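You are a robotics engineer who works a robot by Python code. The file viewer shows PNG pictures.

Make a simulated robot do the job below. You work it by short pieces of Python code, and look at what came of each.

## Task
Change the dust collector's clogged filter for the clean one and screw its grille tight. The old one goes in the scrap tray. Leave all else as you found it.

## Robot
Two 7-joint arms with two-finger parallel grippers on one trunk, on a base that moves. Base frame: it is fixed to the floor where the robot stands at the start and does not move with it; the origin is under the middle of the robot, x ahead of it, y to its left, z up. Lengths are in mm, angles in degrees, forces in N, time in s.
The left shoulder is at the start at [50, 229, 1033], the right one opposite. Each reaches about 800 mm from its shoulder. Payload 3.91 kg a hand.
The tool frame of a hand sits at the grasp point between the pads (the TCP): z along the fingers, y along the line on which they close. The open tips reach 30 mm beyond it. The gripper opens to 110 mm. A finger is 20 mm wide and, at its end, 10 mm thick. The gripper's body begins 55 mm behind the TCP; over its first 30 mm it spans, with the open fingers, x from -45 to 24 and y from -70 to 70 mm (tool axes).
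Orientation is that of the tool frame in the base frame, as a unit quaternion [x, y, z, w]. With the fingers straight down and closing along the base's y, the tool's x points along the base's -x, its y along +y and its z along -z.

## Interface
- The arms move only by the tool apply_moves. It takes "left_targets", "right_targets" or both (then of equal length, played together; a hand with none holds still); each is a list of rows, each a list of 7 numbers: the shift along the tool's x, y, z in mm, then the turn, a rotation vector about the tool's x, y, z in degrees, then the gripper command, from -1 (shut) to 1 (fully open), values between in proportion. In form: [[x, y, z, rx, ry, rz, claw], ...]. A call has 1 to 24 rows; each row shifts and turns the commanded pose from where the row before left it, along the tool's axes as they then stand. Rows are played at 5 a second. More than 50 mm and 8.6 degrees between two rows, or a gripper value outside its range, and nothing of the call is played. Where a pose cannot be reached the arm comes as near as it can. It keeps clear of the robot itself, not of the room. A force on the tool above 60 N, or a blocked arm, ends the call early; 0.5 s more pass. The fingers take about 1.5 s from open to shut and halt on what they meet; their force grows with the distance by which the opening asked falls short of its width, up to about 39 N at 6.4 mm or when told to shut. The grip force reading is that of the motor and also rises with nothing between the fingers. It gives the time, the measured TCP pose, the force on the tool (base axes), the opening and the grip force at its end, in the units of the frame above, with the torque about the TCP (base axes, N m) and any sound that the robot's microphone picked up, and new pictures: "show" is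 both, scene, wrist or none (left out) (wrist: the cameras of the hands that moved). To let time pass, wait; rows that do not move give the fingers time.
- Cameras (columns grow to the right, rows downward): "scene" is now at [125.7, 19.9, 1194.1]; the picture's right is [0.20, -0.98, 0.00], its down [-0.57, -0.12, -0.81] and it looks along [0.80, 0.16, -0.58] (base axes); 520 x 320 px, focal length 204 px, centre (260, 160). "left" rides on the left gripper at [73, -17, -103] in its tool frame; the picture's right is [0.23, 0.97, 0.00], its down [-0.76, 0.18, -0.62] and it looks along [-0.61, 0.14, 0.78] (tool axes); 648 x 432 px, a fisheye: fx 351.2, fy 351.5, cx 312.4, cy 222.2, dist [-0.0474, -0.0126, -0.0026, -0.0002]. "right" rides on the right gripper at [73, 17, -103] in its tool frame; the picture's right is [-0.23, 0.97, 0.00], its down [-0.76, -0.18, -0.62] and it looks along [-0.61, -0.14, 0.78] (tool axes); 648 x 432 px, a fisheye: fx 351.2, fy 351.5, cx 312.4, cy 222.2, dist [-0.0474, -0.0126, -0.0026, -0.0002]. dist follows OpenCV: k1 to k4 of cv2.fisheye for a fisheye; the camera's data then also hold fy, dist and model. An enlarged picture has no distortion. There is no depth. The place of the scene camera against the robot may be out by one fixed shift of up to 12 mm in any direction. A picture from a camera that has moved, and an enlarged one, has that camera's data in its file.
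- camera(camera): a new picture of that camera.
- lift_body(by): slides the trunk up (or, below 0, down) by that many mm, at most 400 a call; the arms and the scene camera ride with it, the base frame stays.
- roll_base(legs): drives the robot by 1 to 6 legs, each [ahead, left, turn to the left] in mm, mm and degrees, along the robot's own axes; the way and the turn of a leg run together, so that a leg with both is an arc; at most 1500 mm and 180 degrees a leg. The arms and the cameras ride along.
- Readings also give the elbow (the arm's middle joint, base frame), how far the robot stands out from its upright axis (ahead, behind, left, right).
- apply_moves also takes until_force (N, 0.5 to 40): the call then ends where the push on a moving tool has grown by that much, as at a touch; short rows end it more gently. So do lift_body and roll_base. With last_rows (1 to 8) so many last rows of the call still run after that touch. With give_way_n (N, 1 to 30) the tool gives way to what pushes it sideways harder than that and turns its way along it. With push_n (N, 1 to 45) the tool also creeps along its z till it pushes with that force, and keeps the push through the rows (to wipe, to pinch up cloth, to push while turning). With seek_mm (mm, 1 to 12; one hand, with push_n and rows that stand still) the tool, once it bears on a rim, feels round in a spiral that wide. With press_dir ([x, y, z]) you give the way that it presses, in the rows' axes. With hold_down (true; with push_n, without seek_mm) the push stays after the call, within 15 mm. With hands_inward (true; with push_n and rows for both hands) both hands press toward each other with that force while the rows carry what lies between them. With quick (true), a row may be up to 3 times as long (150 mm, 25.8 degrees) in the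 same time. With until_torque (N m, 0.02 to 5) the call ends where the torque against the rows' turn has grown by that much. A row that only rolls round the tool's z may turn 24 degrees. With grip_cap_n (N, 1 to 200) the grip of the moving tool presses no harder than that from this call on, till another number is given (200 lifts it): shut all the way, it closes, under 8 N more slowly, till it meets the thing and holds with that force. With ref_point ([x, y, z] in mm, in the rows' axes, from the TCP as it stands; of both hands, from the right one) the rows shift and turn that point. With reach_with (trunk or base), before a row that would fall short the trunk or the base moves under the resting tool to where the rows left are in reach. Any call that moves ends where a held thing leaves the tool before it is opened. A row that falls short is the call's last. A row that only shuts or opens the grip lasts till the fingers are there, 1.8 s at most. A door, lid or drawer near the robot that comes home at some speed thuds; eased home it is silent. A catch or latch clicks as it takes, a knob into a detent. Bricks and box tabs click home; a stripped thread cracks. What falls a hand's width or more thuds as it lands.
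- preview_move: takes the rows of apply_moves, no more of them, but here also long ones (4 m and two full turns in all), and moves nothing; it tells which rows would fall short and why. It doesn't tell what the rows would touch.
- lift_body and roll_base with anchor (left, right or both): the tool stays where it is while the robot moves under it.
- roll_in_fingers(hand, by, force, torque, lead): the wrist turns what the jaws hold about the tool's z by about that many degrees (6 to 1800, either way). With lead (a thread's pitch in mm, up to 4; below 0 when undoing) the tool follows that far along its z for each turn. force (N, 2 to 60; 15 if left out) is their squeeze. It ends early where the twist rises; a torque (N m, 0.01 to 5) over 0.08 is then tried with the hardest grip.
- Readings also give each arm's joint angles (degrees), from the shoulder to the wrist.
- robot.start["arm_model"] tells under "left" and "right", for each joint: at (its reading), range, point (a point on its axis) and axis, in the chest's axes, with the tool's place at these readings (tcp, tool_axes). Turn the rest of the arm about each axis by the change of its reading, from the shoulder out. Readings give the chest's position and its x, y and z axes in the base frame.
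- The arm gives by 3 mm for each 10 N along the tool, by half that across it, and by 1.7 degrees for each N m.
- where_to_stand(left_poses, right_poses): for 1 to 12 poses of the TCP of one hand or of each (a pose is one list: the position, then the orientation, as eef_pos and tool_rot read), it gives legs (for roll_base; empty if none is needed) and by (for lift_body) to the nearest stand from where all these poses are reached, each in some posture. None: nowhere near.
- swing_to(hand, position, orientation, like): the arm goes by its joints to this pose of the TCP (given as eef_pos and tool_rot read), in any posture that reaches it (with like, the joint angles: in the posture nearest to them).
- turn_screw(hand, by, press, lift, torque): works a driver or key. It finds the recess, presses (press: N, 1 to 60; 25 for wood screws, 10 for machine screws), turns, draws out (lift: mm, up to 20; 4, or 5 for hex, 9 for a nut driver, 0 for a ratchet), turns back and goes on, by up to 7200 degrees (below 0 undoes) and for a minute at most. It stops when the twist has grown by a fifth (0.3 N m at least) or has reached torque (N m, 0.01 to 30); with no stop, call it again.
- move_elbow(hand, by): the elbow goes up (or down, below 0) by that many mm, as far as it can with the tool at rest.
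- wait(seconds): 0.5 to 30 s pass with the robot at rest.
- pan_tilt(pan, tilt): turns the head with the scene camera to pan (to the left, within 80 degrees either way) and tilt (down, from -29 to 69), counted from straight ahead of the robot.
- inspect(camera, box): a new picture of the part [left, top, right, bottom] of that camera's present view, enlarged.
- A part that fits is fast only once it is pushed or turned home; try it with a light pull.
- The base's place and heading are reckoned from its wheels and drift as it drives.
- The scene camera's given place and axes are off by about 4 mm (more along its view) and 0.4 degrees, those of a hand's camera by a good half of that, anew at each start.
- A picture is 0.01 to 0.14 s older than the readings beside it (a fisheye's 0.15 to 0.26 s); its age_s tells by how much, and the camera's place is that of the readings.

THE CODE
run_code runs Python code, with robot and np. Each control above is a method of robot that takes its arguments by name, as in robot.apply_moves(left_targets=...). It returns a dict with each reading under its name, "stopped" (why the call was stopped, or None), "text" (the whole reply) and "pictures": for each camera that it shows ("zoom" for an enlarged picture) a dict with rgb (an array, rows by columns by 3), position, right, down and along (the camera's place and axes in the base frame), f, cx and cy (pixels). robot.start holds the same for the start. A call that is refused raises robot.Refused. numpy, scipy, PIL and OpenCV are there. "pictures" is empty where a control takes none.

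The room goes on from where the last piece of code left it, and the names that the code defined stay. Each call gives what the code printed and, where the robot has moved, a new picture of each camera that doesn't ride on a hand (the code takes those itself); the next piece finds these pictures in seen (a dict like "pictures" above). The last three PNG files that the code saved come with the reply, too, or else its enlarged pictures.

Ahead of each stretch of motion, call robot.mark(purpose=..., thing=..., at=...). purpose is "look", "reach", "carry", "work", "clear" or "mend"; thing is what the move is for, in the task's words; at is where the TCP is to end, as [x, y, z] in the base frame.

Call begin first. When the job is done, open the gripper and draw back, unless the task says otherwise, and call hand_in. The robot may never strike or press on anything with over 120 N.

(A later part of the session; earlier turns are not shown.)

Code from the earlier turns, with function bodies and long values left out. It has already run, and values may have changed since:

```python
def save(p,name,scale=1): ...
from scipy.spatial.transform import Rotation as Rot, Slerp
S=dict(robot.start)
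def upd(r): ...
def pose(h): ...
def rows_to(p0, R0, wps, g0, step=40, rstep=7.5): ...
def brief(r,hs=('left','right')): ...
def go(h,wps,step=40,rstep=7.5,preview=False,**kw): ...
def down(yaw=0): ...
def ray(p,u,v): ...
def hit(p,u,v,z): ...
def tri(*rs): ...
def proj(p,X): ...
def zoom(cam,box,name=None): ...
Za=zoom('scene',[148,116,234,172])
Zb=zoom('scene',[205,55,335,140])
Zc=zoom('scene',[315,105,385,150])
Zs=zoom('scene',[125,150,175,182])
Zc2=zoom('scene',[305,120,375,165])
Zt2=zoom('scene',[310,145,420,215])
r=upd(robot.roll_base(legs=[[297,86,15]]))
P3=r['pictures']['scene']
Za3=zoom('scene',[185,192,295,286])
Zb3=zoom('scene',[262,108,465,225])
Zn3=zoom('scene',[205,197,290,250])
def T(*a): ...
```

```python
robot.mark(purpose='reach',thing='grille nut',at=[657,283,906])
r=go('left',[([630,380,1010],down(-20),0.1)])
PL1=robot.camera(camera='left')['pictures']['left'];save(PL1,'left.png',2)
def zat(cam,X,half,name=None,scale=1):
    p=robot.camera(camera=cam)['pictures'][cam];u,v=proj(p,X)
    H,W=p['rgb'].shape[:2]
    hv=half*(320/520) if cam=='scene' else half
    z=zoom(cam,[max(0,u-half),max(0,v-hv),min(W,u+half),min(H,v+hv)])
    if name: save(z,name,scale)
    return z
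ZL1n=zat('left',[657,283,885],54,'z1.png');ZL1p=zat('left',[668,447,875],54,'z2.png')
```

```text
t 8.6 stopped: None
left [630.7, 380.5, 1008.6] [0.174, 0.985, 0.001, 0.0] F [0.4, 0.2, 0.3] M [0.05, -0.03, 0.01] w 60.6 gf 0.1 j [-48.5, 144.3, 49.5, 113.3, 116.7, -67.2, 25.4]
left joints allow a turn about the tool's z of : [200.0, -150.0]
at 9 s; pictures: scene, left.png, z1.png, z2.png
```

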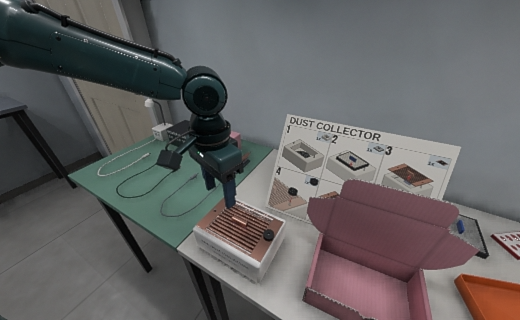

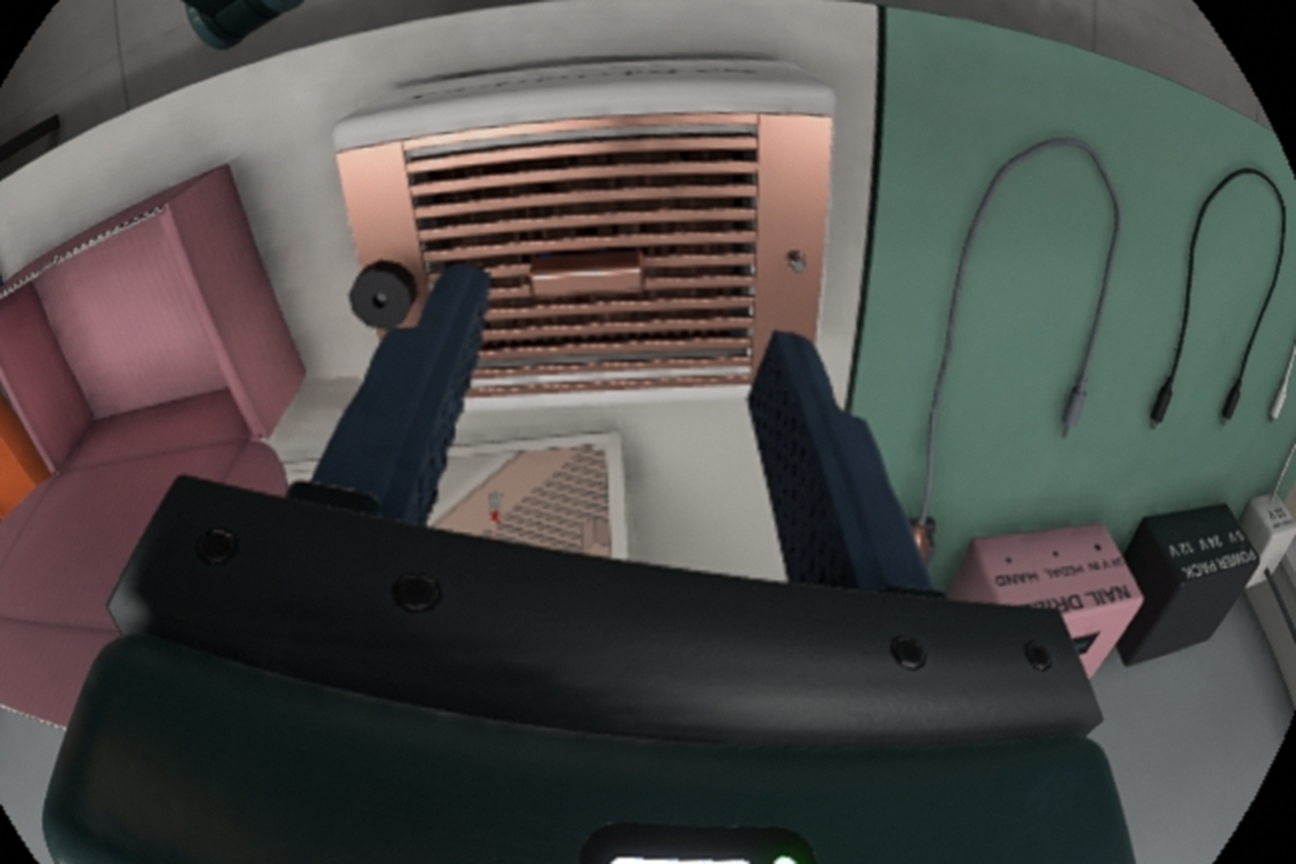

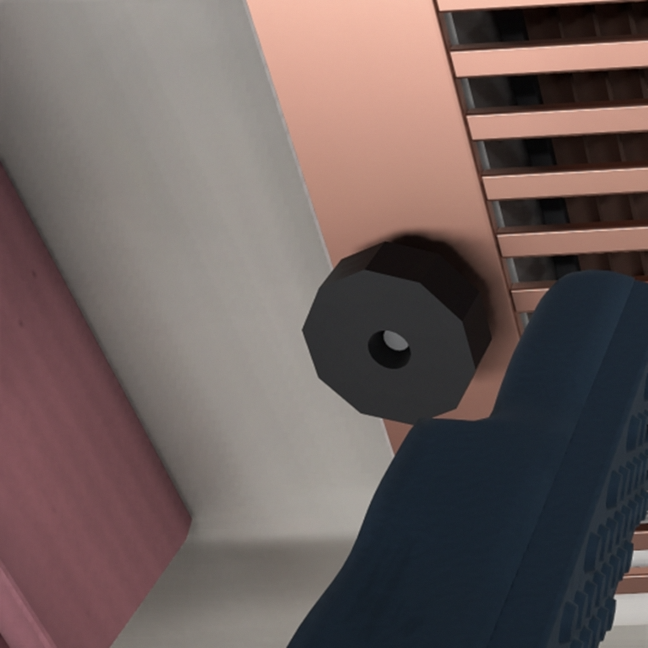

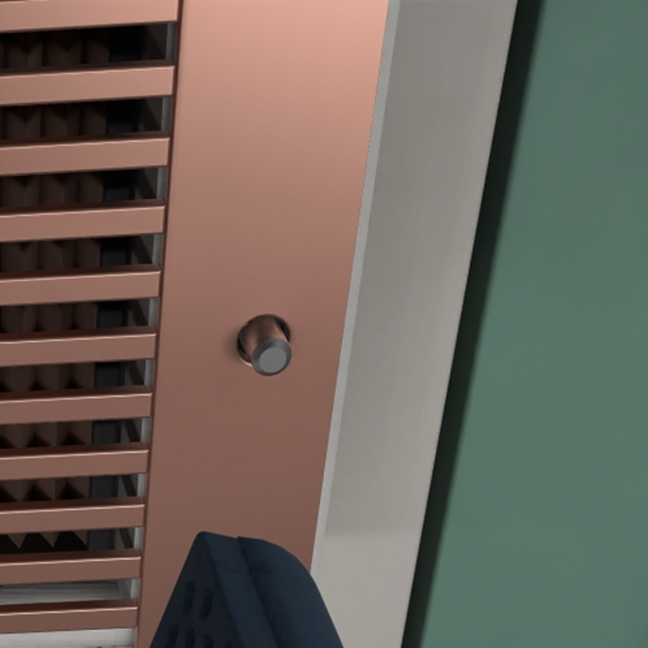

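```python
ZL1h=zat('left',[663,365,880],54,'z1.png')
print('nut',tri(ray(ZL1n,389.5,349),ray(Zn3,386.3,220.5)))
print('pin',tri(ray(ZL1p,272,359),ray(Zn3,61,73)))
for z in (880,885,890):
    c=hit(ZL1n,389.5,349,z);vs=[hit(ZL1n,u,v,z)-c for u,v in[(302,330),(320,287),(366,269),(420,282),(462,320),(476,368),(457,410),(361,414),(318,378)]]
    print(c,[(round(np.linalg.norm(v),1),round(np.degrees(np.arctan2(v[1],v[0]))%36)) for v in vs])
print([hit(PL1,u/2,v/2,792) for u,v in[(882,8),(848,410),(965,250),(935,410),(1000,170),(230,165),(304,372)]])
print(S['left_elbow'])
go('left',[([657,283,945],down(-30),0)],preview=True)
```

```text
nut (array([662.2, 282.5, 876.6]), [2.0, 2.0])
pin (array([667.3, 443.2, 877.4]), [0.7, 0.7])
[658.5 284.9 880. ] [(np.float64(13.2), 33), (np.float64(13.1), 31), (np.float64(13.2), 31), (np.float64(13.2), 32), (np.float64(13.2), 33), (np.float64(13.2), 33), (np.float64(13.5), 31), (np.float64(13.4), 33), (np.float64(13.4), 33)]
[656.3 287.2 885. ] [(np.float64(12.9), 33), (np.float64(12.8), 31), (np.float64(12.9), 31), (np.float64(12.9), 32), (np.float64(12.9), 33), (np.float64(12.9), 33), (np.float64(13.2), 31), (np.float64(13.1), 33), (np.float64(13.1), 33)]
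[654.1 289.5 890. ] [(np.float64(12.6), 33), (np.float64(12.6), 31), (np.float64(12.6), 31), (np.float64(12.6), 32), (np.float64(12.6), 33), (np.float64(12.7), 33), (np.float64(12.9), 31), (np.float64(12.9), 33), (np.float64(12.8), 33)]
[array([572.1, 508.4, 792. ]), array([800.6, 493.7, 792. ]), array([701.1, 557. , 792. ]), array([806.8, 551.3, 792. ]), array([654.5, 575. , 792. ]), array([600.9, 181.2, 792. ]), array([732.9, 182.4, 792. ])]
[421.5, 568.6, 1306.4]
3 left hand would fall short: row 2, 3 (row 2: joint 1, 2 at its end (1 is at the shoulder); short by 21.0 mm and 2.0 degrees; another posture of the arm reaches the last pose; with reach_with the robot looks for a place from which the rows are in reach)
at 9 s; pictures: scene, z1.png
```

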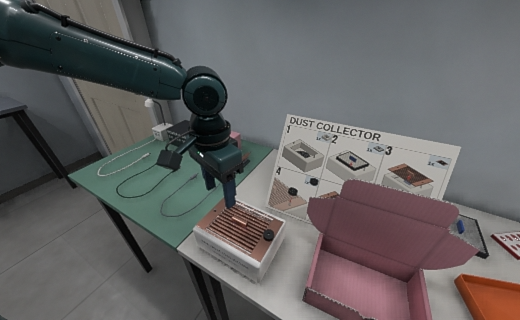

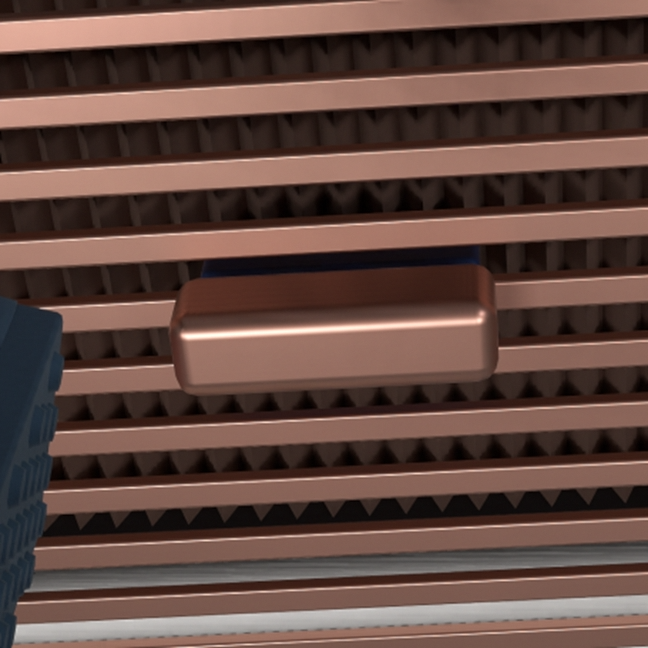

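```python
from scipy.optimize import least_squares
AM=robot.start['arm_model']
def fk(h,q,dz=0):
    m=AM[h];R=Rot.identity();t=np.zeros(3);pts=[]
    for i in range(7):
        a=np.array(m['axis'][i]);p=np.array(m['point'][i]);pts.append(R.apply(p)+t)
        Ri=Rot.from_rotvec(a/np.linalg.norm(a)*np.radians(q[i]-m['at'][i]))
        t=R.apply(p-Ri.apply(p))+t;R=R*Ri
    C=Rot.from_matrix(np.array(S['chest axes']).T);c=np.array(S['chest position'])+[0,0,dz]
    return C.apply(R.apply(m['tcp'])+t)+c, C*R*Rot.from_matrix(np.array(m['tool_axes']).T), [C.apply(x)+c for x in pts]
def ik(h,p,R,q0,dz=0,w=0.02):
    rg=np.array(AM[h]['range']);q0=np.clip(np.array(q0,float),rg[:,0]+2.1,rg[:,1]-2.1)
    def f(q):
        a,b,_=fk(h,q,dz);return np.r_[a-p,np.degrees((b*R.inv()).as_rotvec())*3,w*(q-q0)]
    s=least_squares(f,q0,bounds=(rg[:,0]+2,rg[:,1]-2));return s.x,round(float(np.linalg.norm(s.fun[:6])),1)
q=np.array(S['left_joint angles']);print(fk('left',q)[0],fk('left',q)[1].as_quat(),fk('left',q)[2][3],S['chest position'])
for dz in(0,-110):
  for p,y in[([657,283,905],-30),([663,365,905],-93)]:
    print(dz,p,ik('left',np.array(p),down(y),q,dz),ik('left',np.array(p),down(y),[90,40,-80,110,100,-100,20],dz))
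for q0 in([90,40,-80,110,100,-100,20],[60,45,-50,110,100,-100,20],[120,35,-120,110,110,-70,20]):
  for tp in([657,300,990],[630,380,1008]):
    q1,e=ik('left',np.array(tp),down(-30),q0);print(q1,e,fk('left',q1)[2][3])
    for s in np.linspace(0,1,7):
        a,b,_=fk('left',q+(q1-q)*s);print('   ',a,b.apply([0,0,1]))
```

```text
[ 629.9  383.1 1008.8] [0.2 1.  0.  0. ] [ 420.2  568.7 1307.3] [275.5, 119.8, 1144.4]
0 [657, 283, 905] (array([-64. , 145. ,  53.2, 118.9,  98.6, -48.9,  30.6]), 61.8) (array([ 81.1,  26.9, -88.7, 105.6,  81.6, -89.5,  34. ]), 0.0)
0 [663, 365, 905] (array([-64. , 145. ,  49.2, 110.8, 102.5, -55.1, -42.8]), 22.1) (array([ 82.7,  38.7, -90. , 105.7,  83.3, -87.2, -40.5]), 0.0)
-110 [657, 283, 905] (array([-64. , 145. ,  71.9, 113.8, 107.9, -70.7,  29.2]), 36.7) (array([ 92.6,  26.4, -81.9, 105.3,  94.7, -98.3,  34.7]), 0.0)
-110 [663, 365, 905] (array([-61.2, 145. ,  64.9, 105.3, 110.9, -77.2, -44.9]), 0.0) (array([  90.9,   38. ,  -80.1,  105.3,   93.5, -100. ,  -40. ]), 0.0)
[ 89.8  29.4 -83.2 106.7  91.7 -96.5  32.6] 0.0 [ 502.2  555.5 1145.6]
    [ 629.9  383.1 1008.8] [ 0.  0. -1.]
    [ 598.   547.1 1054.9] [ 0.1  0.1 -1. ]
    [ 544.4  618.3 1032.3] [ 0.2 -0.1 -1. ]
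    [547.6 592.  974.9] [ 0.2 -0.3 -0.9]
    [598.9 496.4 948. ] [ 0.1 -0.4 -0.9]
    [641.8 380.8 963.3] [-0.  -0.4 -0.9]
    [657. 300. 990.] [-0. -0. -1.]
[ 90.7  44.4 -80.6 113.3  94.4 -98.8  24.6] 0.0 [ 442.   609.8 1150.4]
    [ 629.9  383.1 1008.8] [ 0.  0. -1.]
    [ 596.6  537.2 1058.5] [ 0.1  0.1 -1. ]
    [ 539.6  610.7 1050.2] [ 0.1  0.  -1. ]
    [ 527.8  601.9 1004.4] [ 0.2 -0.2 -1. ]
    [564.1 534.1 974.8] [ 0.1 -0.3 -0.9]
    [606.4 445.7 981.5] [ 0.  -0.3 -1. ]
    [ 630.  380. 1008.] [-0. -0. -1.]
[  74.4   25.5  -65.   106.7   81.  -111.    31.7] 0.0 [ 506.2  538.1 1075.2]
    [ 629.9  383.1 1008.8] [ 0.  0. -1.]
    [ 597.3  546.  1052.2] [ 0.1  0.1 -1. ]
    [ 539.1  622.4 1029.4] [ 0.1 -0.  -1. ]
    [531.5 606.6 968.5] [ 0.1 -0.2 -1. ]
    [578.4 521.8 932.4] [ 0.  -0.4 -0.9]
    [631.9 406.3 946.8] [-0.1 -0.3 -1. ]
    [657. 300. 990.] [-0. -0. -1.]
[  73.3   39.6  -59.4  113.3   85.4 -113.    24.5] 0.0 [ 453.2  593.8 1082.2]
    [ 629.9  383.1 1008.8] [ 0.  0. -1.]
    [ 596.9  533.3 1055.7] [ 0.1  0.1 -1. ]
    [ 538.5  609.7 1048.4] [ 0.1  0.  -1. ]
    [ 518.3  610.  1002.9] [ 0.1 -0.1 -1. ]
    [548.2 552.6 968.2] [ 0.  -0.3 -1. ]
    [596.1 466.  972.3] [-0.  -0.2 -1. ]
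    [ 630.  380. 1008.] [ 0. -0. -1.]
[ 118.9   24.6 -117.6  106.7  112.2  -69.9   27. ] 0.0 [ 486.6  528.4 1275.9]
    [ 629.9  383.1 1008.8] [ 0.  0. -1.]
    [ 596.8  552.2 1057.6] [ 0.2  0.  -1. ]
    [ 555.9  605.7 1028.5] [ 0.3 -0.2 -0.9]
    [587.2 542.9 981.1] [ 0.3 -0.5 -0.8]
    [639.3 412.4 978.7] [ 0.2 -0.7 -0.7]
    [650.6 302.7 988.4] [-0.  -0.5 -0.9]
    [657. 300. 990.] [ 0. -0. -1.]
[ 123.7   39.7 -120.6  113.3  111.1  -73.9   19. ] 0.0 [ 425.4  586.7 1274.3]
    [ 629.9  383.1 1008.8] [ 0.  0. -1.]
    [ 592.9  548.4 1061.3] [ 0.1  0.1 -1. ]
    [ 542.7  608.  1042. ] [ 0.3 -0.1 -1. ]
    [558.  564.4 995.9] [ 0.3 -0.4 -0.9]
    [604.2 462.  984.6] [ 0.2 -0.6 -0.8]
    [624.3 376.1 993.5] [ 0.  -0.4 -0.9]
    [ 630.  380. 1008.] [-0.  0. -1.]
at 9 s; pictures: none, as the robot has not moved
```

```python
q1,e=ik('left',np.array([655,295,990]),down(-40),[102,28,-97,106,98,-86,22]);print(q1,e)
robot.mark(purpose='reach',thing='grille nut',at=[657,285,906])
try:
    r=upd(robot.swing_to(hand='left',position=[655,295,990],orientation=[float(x) for x in down(-40).as_quat()],like=[float(x) for x in q1]));brief(r)
    PL2=robot.camera(camera='left')['pictures']['left'];save(PL2,'left.png',2)
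    ZL2n=zat('left',[657,283,885],54,'z1.png');ZL2p=zat('left',[668,447,875],54,'z2.png')
except robot.Refused as ex: print('refused',ex)
```

```text
[101.5  28.8 -96.8 107.   99.3 -85.9  22.6] 0.0
refused it found no way there; nothing moved
at 9 s; pictures: scene
```

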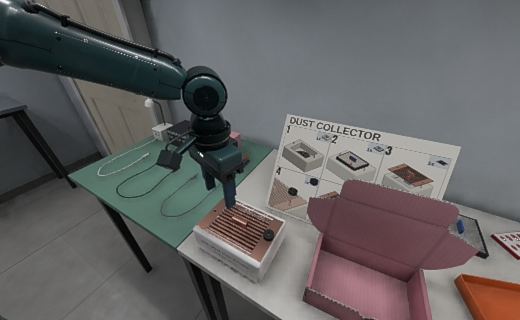

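```python
p0=fk('left',q)[0]
for tp in([615,440,1000],[600,480,1000],[585,520,1000]):
  for j1 in (80,100):
    tp=np.array(tp,float);q1,e=ik('left',tp,down(-25),[j1,55,-j1+8,112,98,-92,22])
    ps=np.array([fk('left',q+(q1-q)*s)[0] for s in np.linspace(0,1,21)])
    d=tp-p0;t=np.clip((ps-p0)@d/(d@d),0,1);dev=np.linalg.norm(ps-p0-t[:,None]*d,axis=1).max()
    print(tp,q1,e,'dev',round(dev),'minz',ps[:,2].min().round())
```

```text
[ 615.  440. 1000.] [  84.7   54.2  -74.8  114.8   91.7 -101.2   20.6] 0.0 dev 211 minz 975.0
[ 615.  440. 1000.] [ 99.5  55.2 -92.7 114.8  97.  -92.3  19.9] 0.0 dev 211 minz 975.0
[ 600.  480. 1000.] [  83.6   61.3  -73.6  115.4   91.9 -101.1   14.1] 0.0 dev 178 minz 981.0
[ 600.  480. 1000.] [ 99.7  62.2 -92.8 115.4  96.5 -93.3  13.5] 0.0 dev 181 minz 979.0
[ 585.  520. 1000.] [  82.7   67.9  -72.6  114.8   91.9 -100.8    6.9] 0.0 dev 150 minz 987.0
[ 585.  520. 1000.] [ 99.9  68.7 -92.9 114.8  95.9 -94.2   6.5] 0.0 dev 156 minz 982.0
at 9 s; pictures: none, as the robot has not moved
```

```python
q1,e=ik('left',np.array([600,480,1000]),down(-25),[97,62,-90,115,96,-94,13]);print(q1,e)
robot.mark(purpose='reach',thing='grille nut',at=[657,285,906])
try:
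    r=upd(robot.swing_to(hand='left',position=[600,480,1000],orientation=[float(x) for x in down(-25).as_quat()],like=[float(x) for x in q1]));brief(r)
    pr=go('left',[([657,286,945],down(-40),0)],preview=True)
    if 'every row' in pr['text'] and not r['stopped']:
        go('left',[([657,286,945],down(-40),-0.1)])
        PL2=robot.camera(camera='left')['pictures']['left'];save(PL2,'left.png',2)
        ZL2n=zat('left',[657,283,885],54,'z1.png');ZL2p=zat('left',[668,447,875],54,'z2.png')
except robot.Refused as ex: print('refused',ex)
```

```text
[ 97.3  62.3 -90.  115.4  95.9 -94.4  13.6] 0.0
t 13.8 stopped: None
left [601.7, 479.1, 1000.4] [0.218, 0.976, -0.001, 0.001] F [0.3, -0.3, 0.0] M [0.01, 0.01, 0.0] w 60.6 gf 0.0 j [94.1, 62.3, -85.8, 115.2, 95.2, -96.1, 13.5]
right [650.3, -133.8, 1109.7] [-0.127, 0.992, 0.0, 0.0] F [-0.1, -0.3, 0.5] M [-0.03, 0.01, 0.04] w 110.2 gf 0.0 j [106.7, 81.5, -73.4, 125.8, -67.1, 114.7, -130.3]
6 every row is in reach
t 15.5 stopped: None
left [654.8, 286.9, 942.8] [0.34, 0.94, 0.001, -0.003] F [-0.2, 0.2, -0.1] M [0.03, 0.02, 0.01] w 49.9 gf 0.1 j [88.5, 27.6, -90.0, 106.6, 88.6, -90.0, 24.5]
left joints allow a turn about the tool's z of : [190.0, -140.0]
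at 15 s; pictures: scene, left.png, z1.png, z2.png
```

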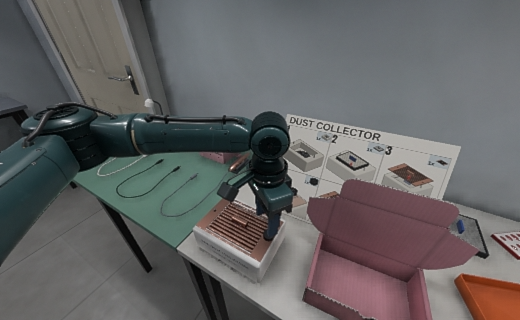

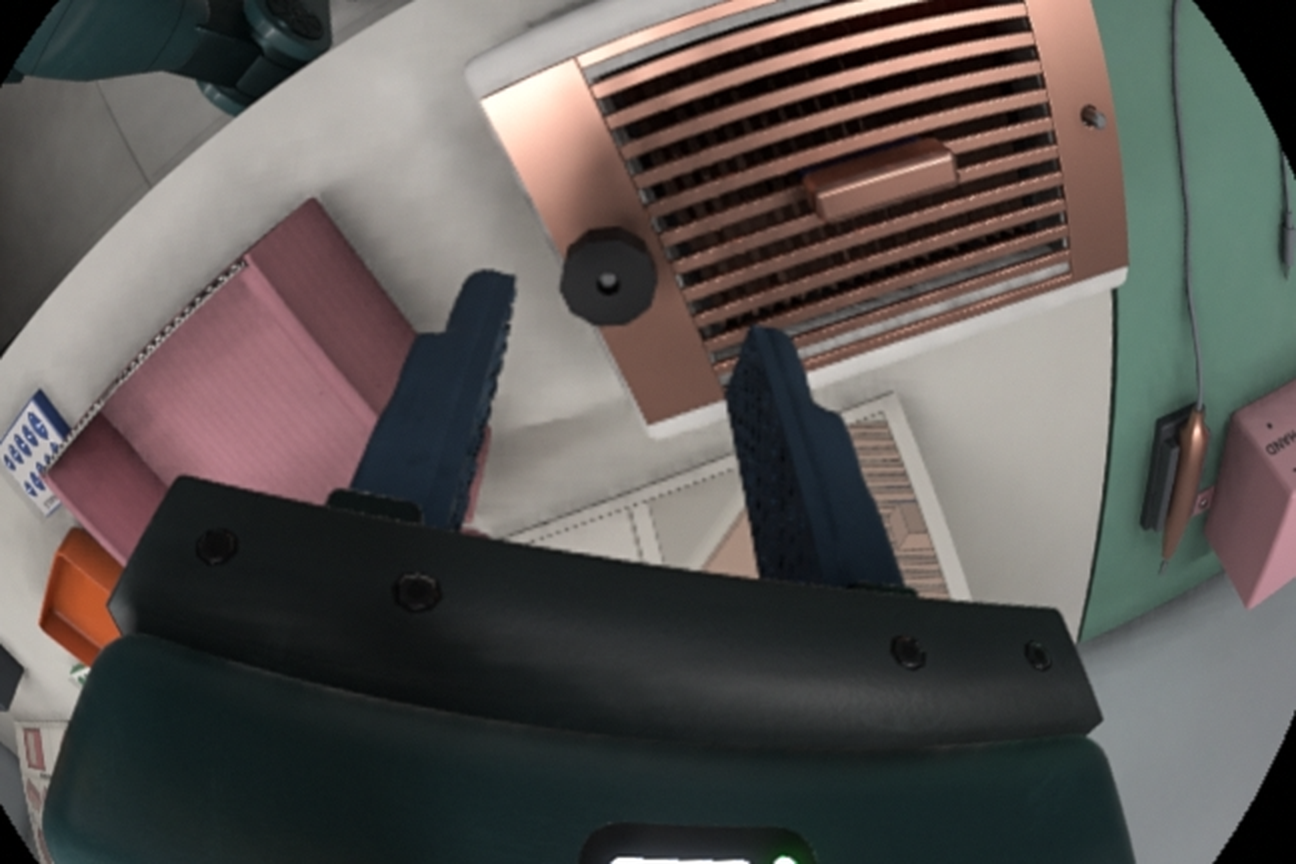

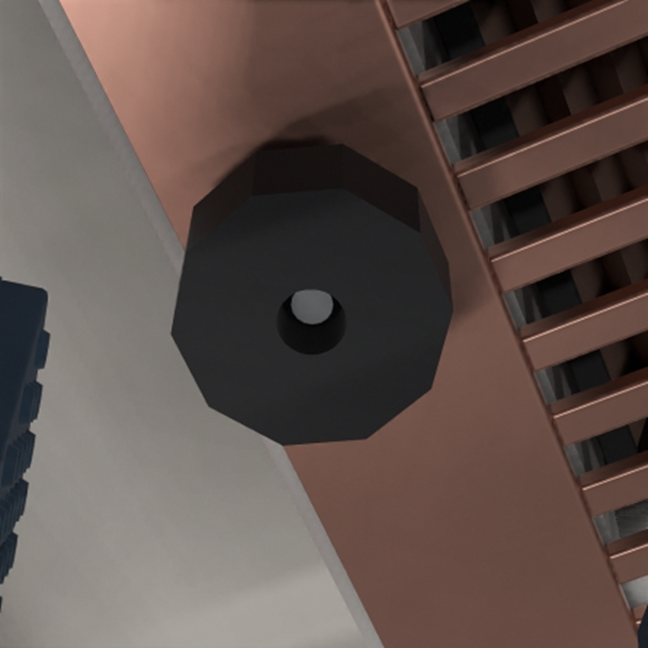

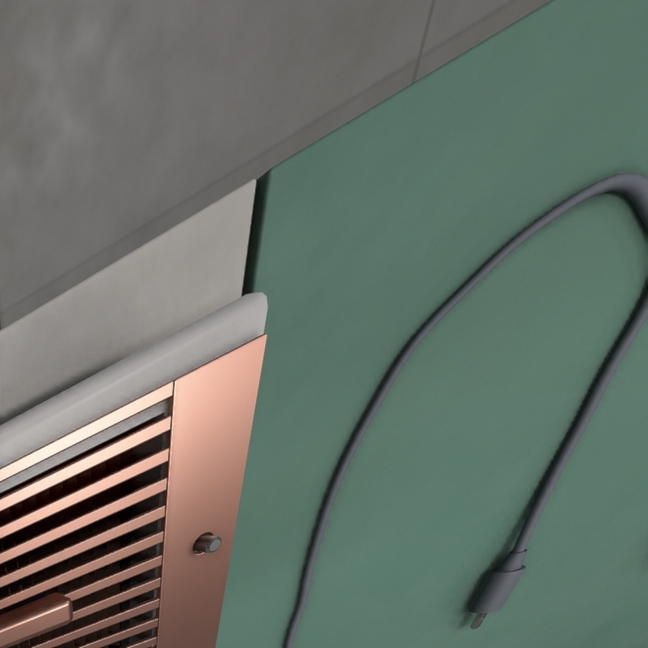

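```python
r=robot.camera(camera='left');print(r['text'])
print('nut',tri(ray(ZL1n,389.5,349),ray(ZL2n,311,321)))
print('stud',tri(ray(ZL1n,397,338),ray(ZL2n,312,305)))
print('pin',tri(ray(ZL1p,272,359),ray(ZL2p,214,545)))
print('FR',T((PL1,337,153),(PL2,481,99)),'FL',tri(ray(PL1,415.5,59),ray(ZL2p,267,334)))
for z in (884,):
    c=hit(ZL2n,311,321,z);vs=[hit(ZL2n,u,v,z)-c for u,v in[(172,332),(187,251),(252,195),(343,188),(421,233),(452,310),(432,389),(366,439),(282,444),(209,406)]]
    print(c,np.mean(vs,0),[(float(round(np.linalg.norm(v),1)),round(np.degrees(np.arctan2(v[1],v[0]))%36)) for v in vs])
p,R=pose('left');print(R.inv().apply(PL2['position']-p),[R.inv().apply(PL2[k]).round(4).tolist() for k in('right','down','along')])
ZF2=zoom('left',[215,90,415,290],'z1.png');save(ZF2,'z1.png',2)
ZL2h=zat('left',[663,365,880],54,'z2.png')
```

```text
taken
nut (array([664.7, 277.3, 863.2]), [1.2, 1.2])
stud (array([664.9, 277.2, 858.7]), [1.2, 1.2])
pin (array([672.9, 447. , 860.5]), [1.5, 1.5])
FR (array([599.7, 271.8, 854.1]), [1.9, 1.9]) FL (array([612.6, 462. , 855.7]), [1.7, 1.7])
[654.8 282.1 884. ] [0.1 0.  0. ] [(12.7, 32), (12.7, 32), (12.7, 32), (12.7, 32), (12.8, 32), (12.7, 32), (13.0, 32), (13.0, 32), (12.8, 32), (12.8, 33)]
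[  73.3  -17.4 -104.1] [[0.2268, 0.974, -0.0004], [-0.7614, 0.177, -0.6237], [-0.6073, 0.1417, 0.7818]]
at 15 s; pictures: z1.png, z2.png
```

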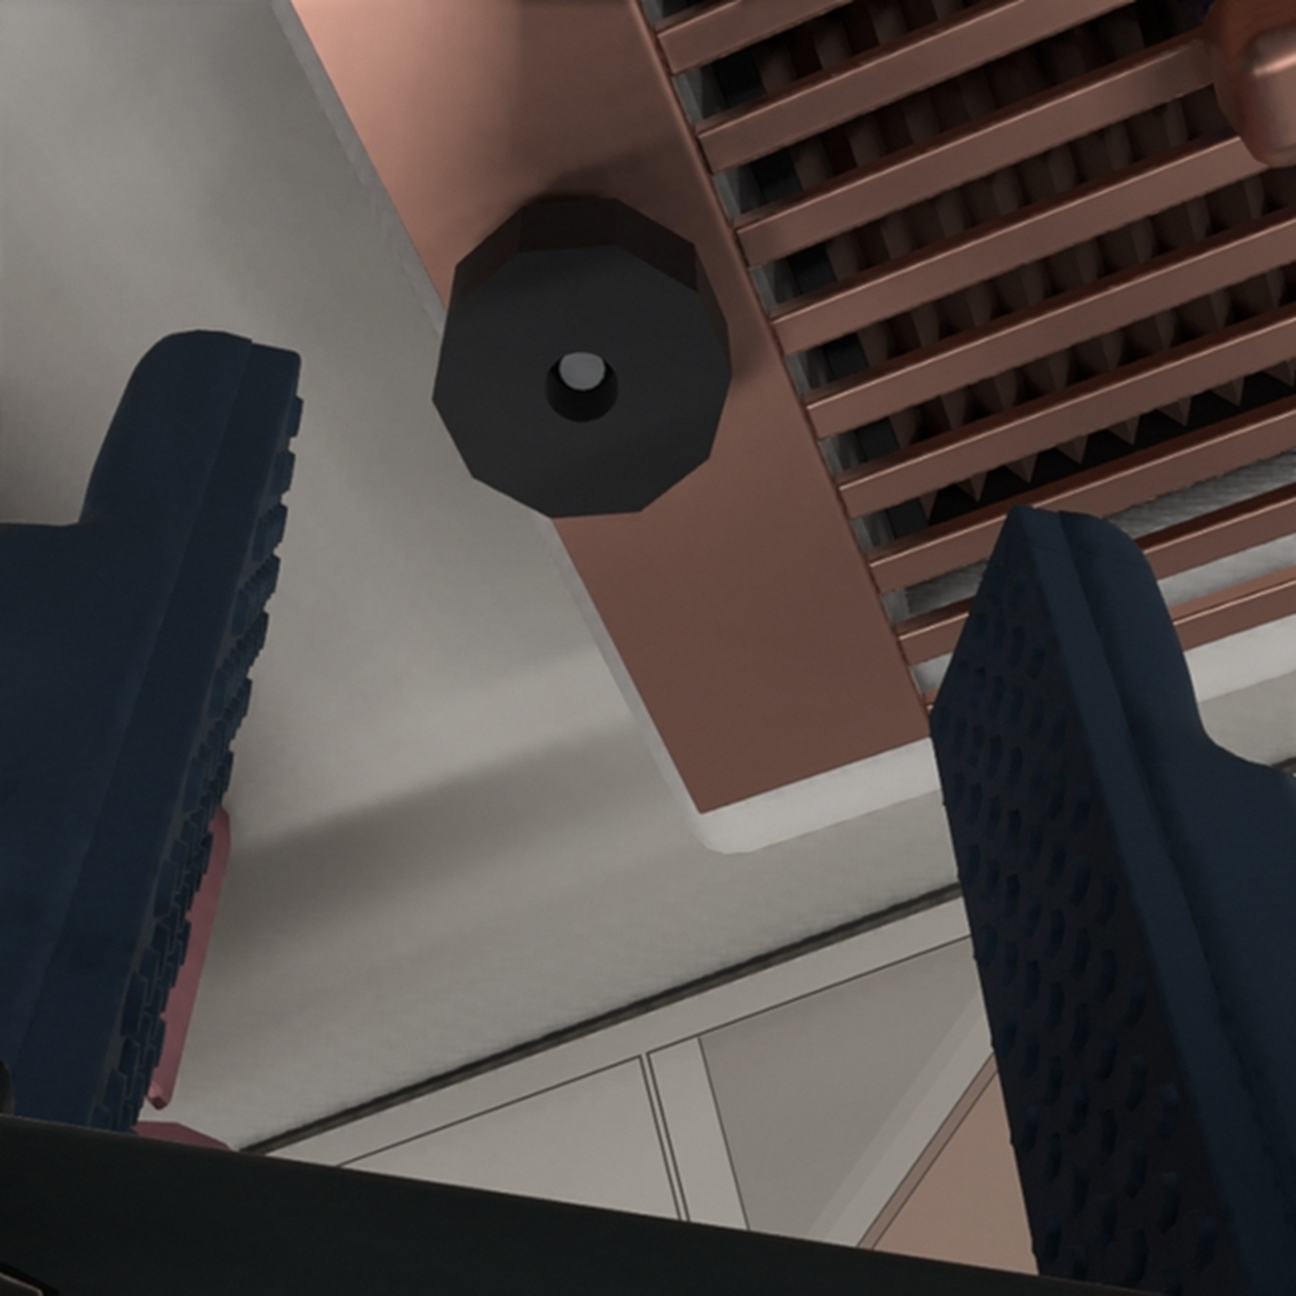

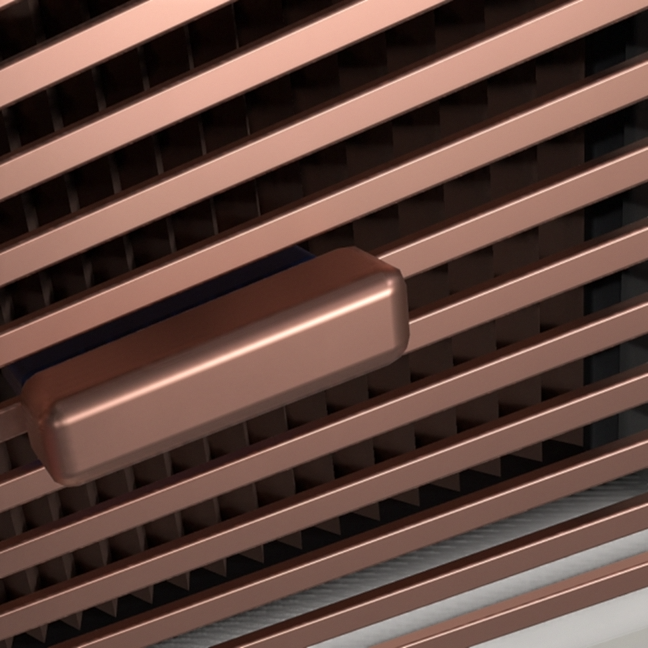

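```python
p,R=pose('left');w=S['left_width']
print(PL1['position'],PL2['position'],ZL2n['position'],ZF2['position'],ZL1n['position'],ZL1p['position'])
for t in[(10,-w/2,30),(10,w/2,30),(-10,w/2,30),(-10,-w/2,30)]: print(t,proj(ZF2,p+R.apply(t))*2)
for u,v in[(299,353),(1017,507),(930,715)]:
    o,d=ray(ZF2,u/2,v/2);o=R.inv().apply(o-p);d=R.inv().apply(d);print(o+d*(30-o[2])/d[2])
Zs4=zat('scene',[657,300,890],43,'z1.png',2)
print(Zs4['position'],Zn3['position'])
for t in[(10,-w/2,30),(10,w/2,30),(-10,w/2,30),(-10,-w/2,30)]: print(t,proj(Zs4,p+R.apply(t))*2)
PR4=robot.camera(camera='right')['pictures']['right'];save(PR4,'right.png',2)
```

```text
[ 556.3  390.9 1111.3] [ 587.8  320.  1047.4] [ 587.8  320.  1047.4] [ 587.8  320.  1047.4] [ 556.3  390.9 1111.3] [ 556.3  390.9 1111.3]
(10, -24.95, 30) [312.3 329.6]
(10, 24.95, 30) [1003.2  477.8]
(-10, 24.95, 30) [916.8 702.8]
(-10, -24.95, 30) [276.3 576.6]
[  8.1 -25.6  30. ]
[ 8.  26.7 30. ]
[-10.9  26.3  30. ]
[ 392.4  170.6 1304.2] [ 391.8  169.6 1304.7]
(10, -24.95, 30) [592.7 412.9]
(10, 24.95, 30) [482.6 202.7]
(-10, 24.95, 30) [576.4 169.2]
(-10, -24.95, 30) [692.6 373.5]
at 15 s; pictures: z1.png, right.png
```

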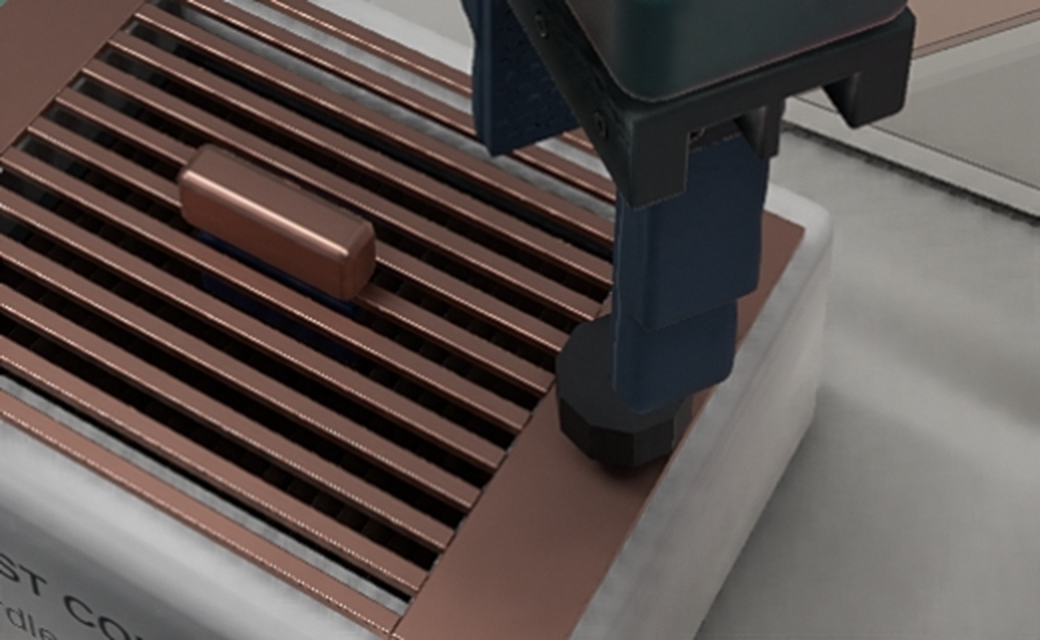

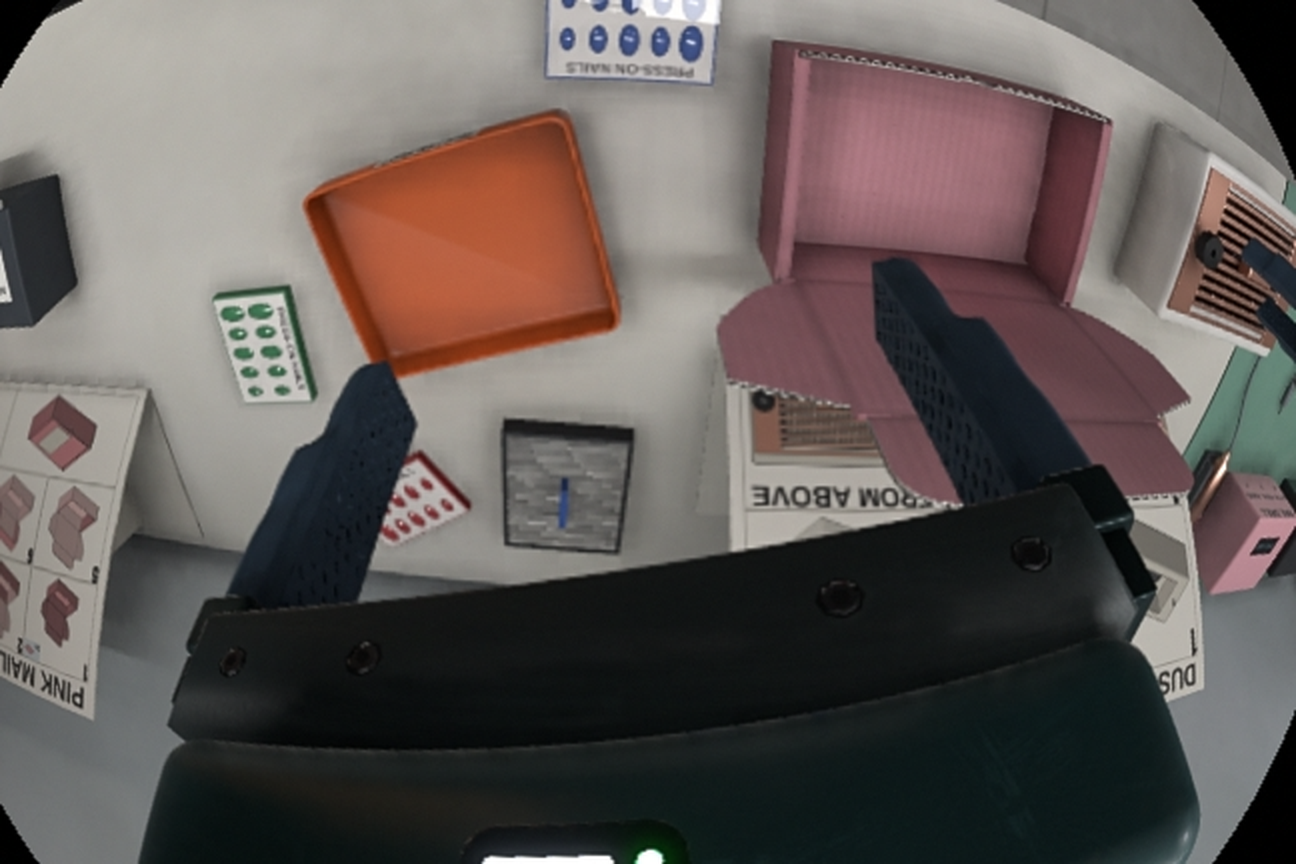

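```python
ZR4=zoom('right',[560,75,648,185],'z1.png');save(ZR4,'z1.png',2)
for t in[(9,-w/2,30),(9,w/2,30),(-9,w/2,30),(-9,-w/2,30)]: print(t,proj(ZR4,p+R.apply(t))*2)
ZR4f=zoom('right',[230,190,340,300],'z2.png')
ZR4c=zoom('right',[350,170,490,290],'z3.png')
```

```text
(9, -24.95, 30) [ 857.6 1071. ]
(9, 24.95, 30) [ 873.3 1148.7]
(-9, 24.95, 30) [ 821.4 1177.3]
(-9, -24.95, 30) [ 802.4 1104. ]
at 15 s; pictures: z1.png, z2.png, z3.png
```

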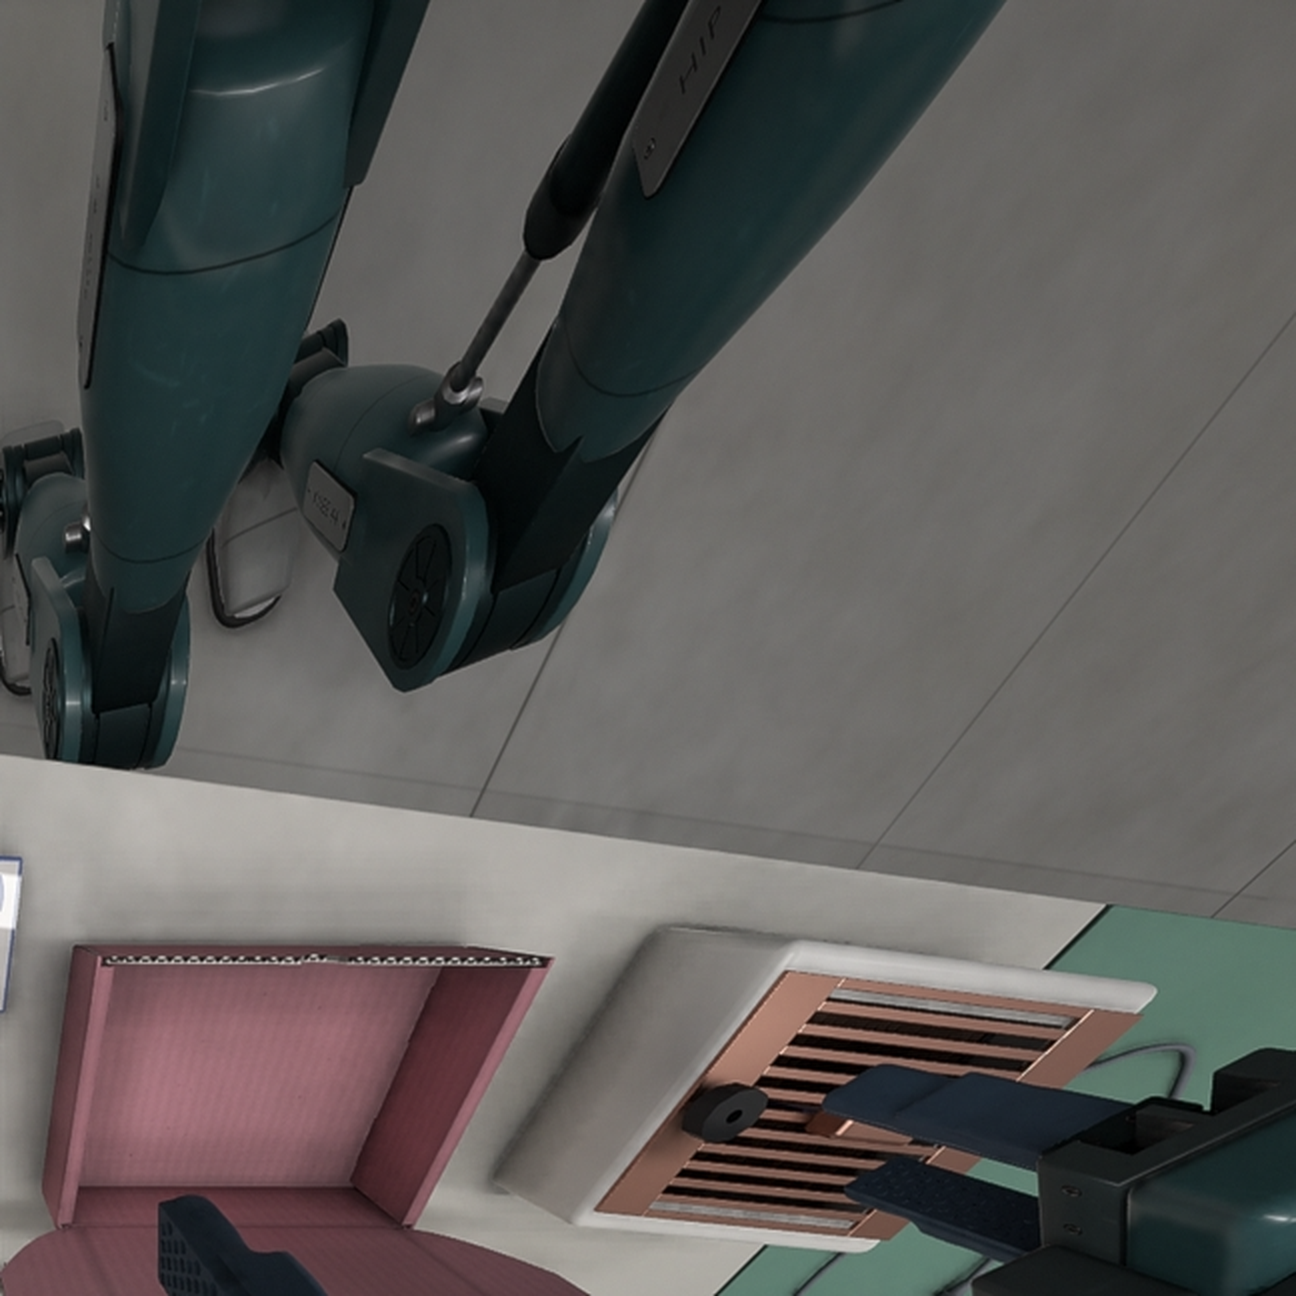

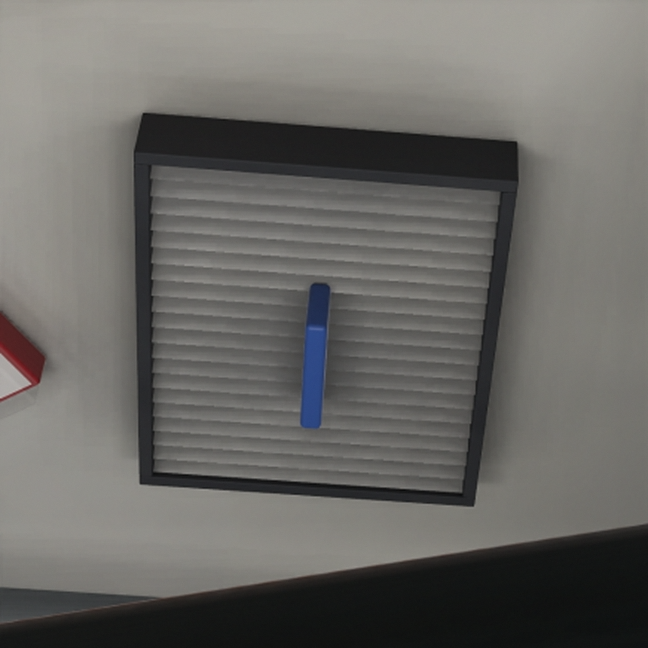

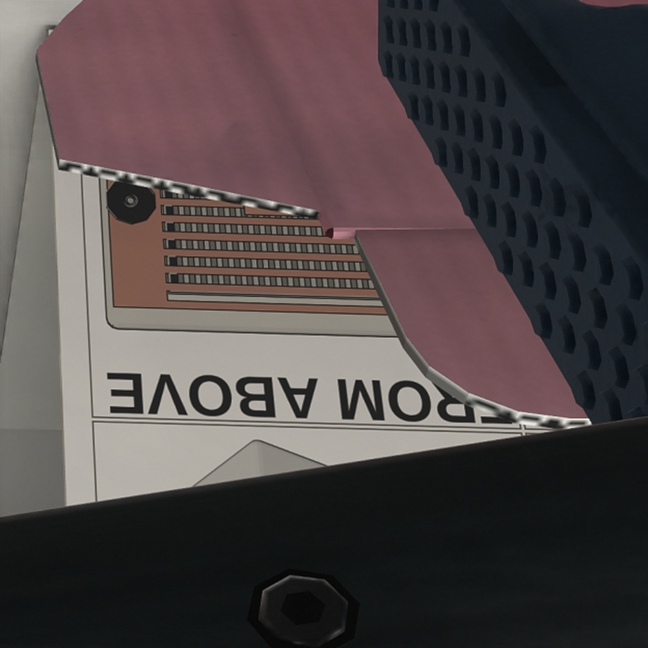

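```python
def shifted(P,X,u,v):
    o,d=ray(P,u,v);X=np.array(X);e=(X-o)-d*((X-o)@d);Q=dict(P);Q['position']=P['position']+e;print('shift',e);return Q
ZR4s=shifted(ZR4,p+R.apply((-9.5,w/2+.7,30)),845/2,1189/2)
Zs4s=shifted(Zs4,p+R.apply((9.5,w/2+.7,30)),493/2,157/2)
SSH=Zs4s['position']-Zs4['position']
def sh(P,e): Q=dict(P);Q['position']=P['position']+e;return Q
LC=np.array([1.4,-0.5,0])
e=R.apply(LC)
rl=ray(sh(ZL2n,e),311,321);rr=ray(ZR4s,735/2,1115/2);rs=ray(sh(Zn3,SSH),386.3,220.5)
print('nut',tri(rl,rr),tri(rl,rs),tri(rr,rs),tri(rl,rr,rs))
rl=ray(sh(ZF2,e),702/2,813/2);rr=ray(ZR4s,595/2,1210/2);rs=ray(Zs4s,805/2,230/2)
print('BR',tri(rl,rr),tri(rl,rs),tri(rr,rs),tri(rl,rr,rs))
rl=ray(sh(PL2,e),481/2,99/2);rr=ray(ZR4s,789/2,971/2);rs=ray(sh(Za3,SSH),656/2,471/2)
print('FR',tri(rl,rr),tri(rl,rs),tri(rr,rs),tri(rl,rr,rs))
rl=ray(sh(ZL2p,e),257,179);rr=ray(ZR4s,1106/2,904/2);rs=ray(sh(Za3,SSH),44.5,192)
print('table',tri(rl,rr),tri(rl,rs),tri(rr,rs),tri(rl,rr,rs))
```

```text
shift [-1.6 -4.7 -7.7]
shift [-6.3 -1.1 -4.9]
nut (array([659.6, 278.6, 867.1]), [0.7, 0.7]) (array([657.1, 280.4, 874. ]), [0.4, 0.4]) (array([660.8, 282.2, 865. ]), [1.5, 1.5]) (array([659.8, 280. , 867.5]), [1.3, 1.6, 2.2])
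BR (array([719.2, 262.5, 850.8]), [2.1, 2.1]) (array([717.2, 264.3, 856.6]), [0.4, 0.4]) (array([719.8, 265.1, 849. ]), [2.1, 2.1]) (array([719.5, 263.6, 851.2]), [1.7, 2.8, 2.0])
FR (array([598.3, 270.5, 850.7]), [1.2, 1.2]) (array([596.4, 272.5, 857.2]), [0.6, 0.6]) (array([600.2, 275. , 847.2]), [0.5, 0.5]) (array([598.4, 272. , 851. ]), [1.9, 1.7, 2.3])
table (array([568.4, 519.3, 762.7]), [1.7, 1.7]) (array([567.1, 516.4, 768.8]), [1.0, 1.0]) (array([570.3, 523.3, 759.8]), [0.2, 0.2]) (array([568.7, 520.3, 762.5]), [2.1, 1.6, 1.3])
at 15 s; pictures: none, as the robot has not moved
```

```python
robot.mark(purpose='reach',thing='grille nut',at=[659.5,279.5,887])
r=go('left',[([659.5,279.5,900],down(-40),-0.25,4)])
def lcam(P):
    return sh(P,pose('left')[1].apply(LC))
ZF3=zoom('left',[215,90,415,290]);save(ZF3,'z1.png',2)
Zs5=zat('scene',[657,300,890],43,'z2.png',2)
ZR5=zoom('right',[575,95,635,155]);save(ZR5,'z3.png',1)
```

```text
t 16.9 stopped: None
left [660.9, 280.8, 902.3] [0.344, 0.939, 0.0, 0.003] F [0.0, 0.0, -0.6] M [0.0, 0.02, -0.03] w 41.3 gf 0.1 j [84.8, 26.3, -93.4, 104.9, 83.7, -85.5, 24.1]
left joints allow a turn about the tool's z of : [190.0, -150.0]
at 17 s; pictures: scene, z1.png, z2.png, z3.png
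```

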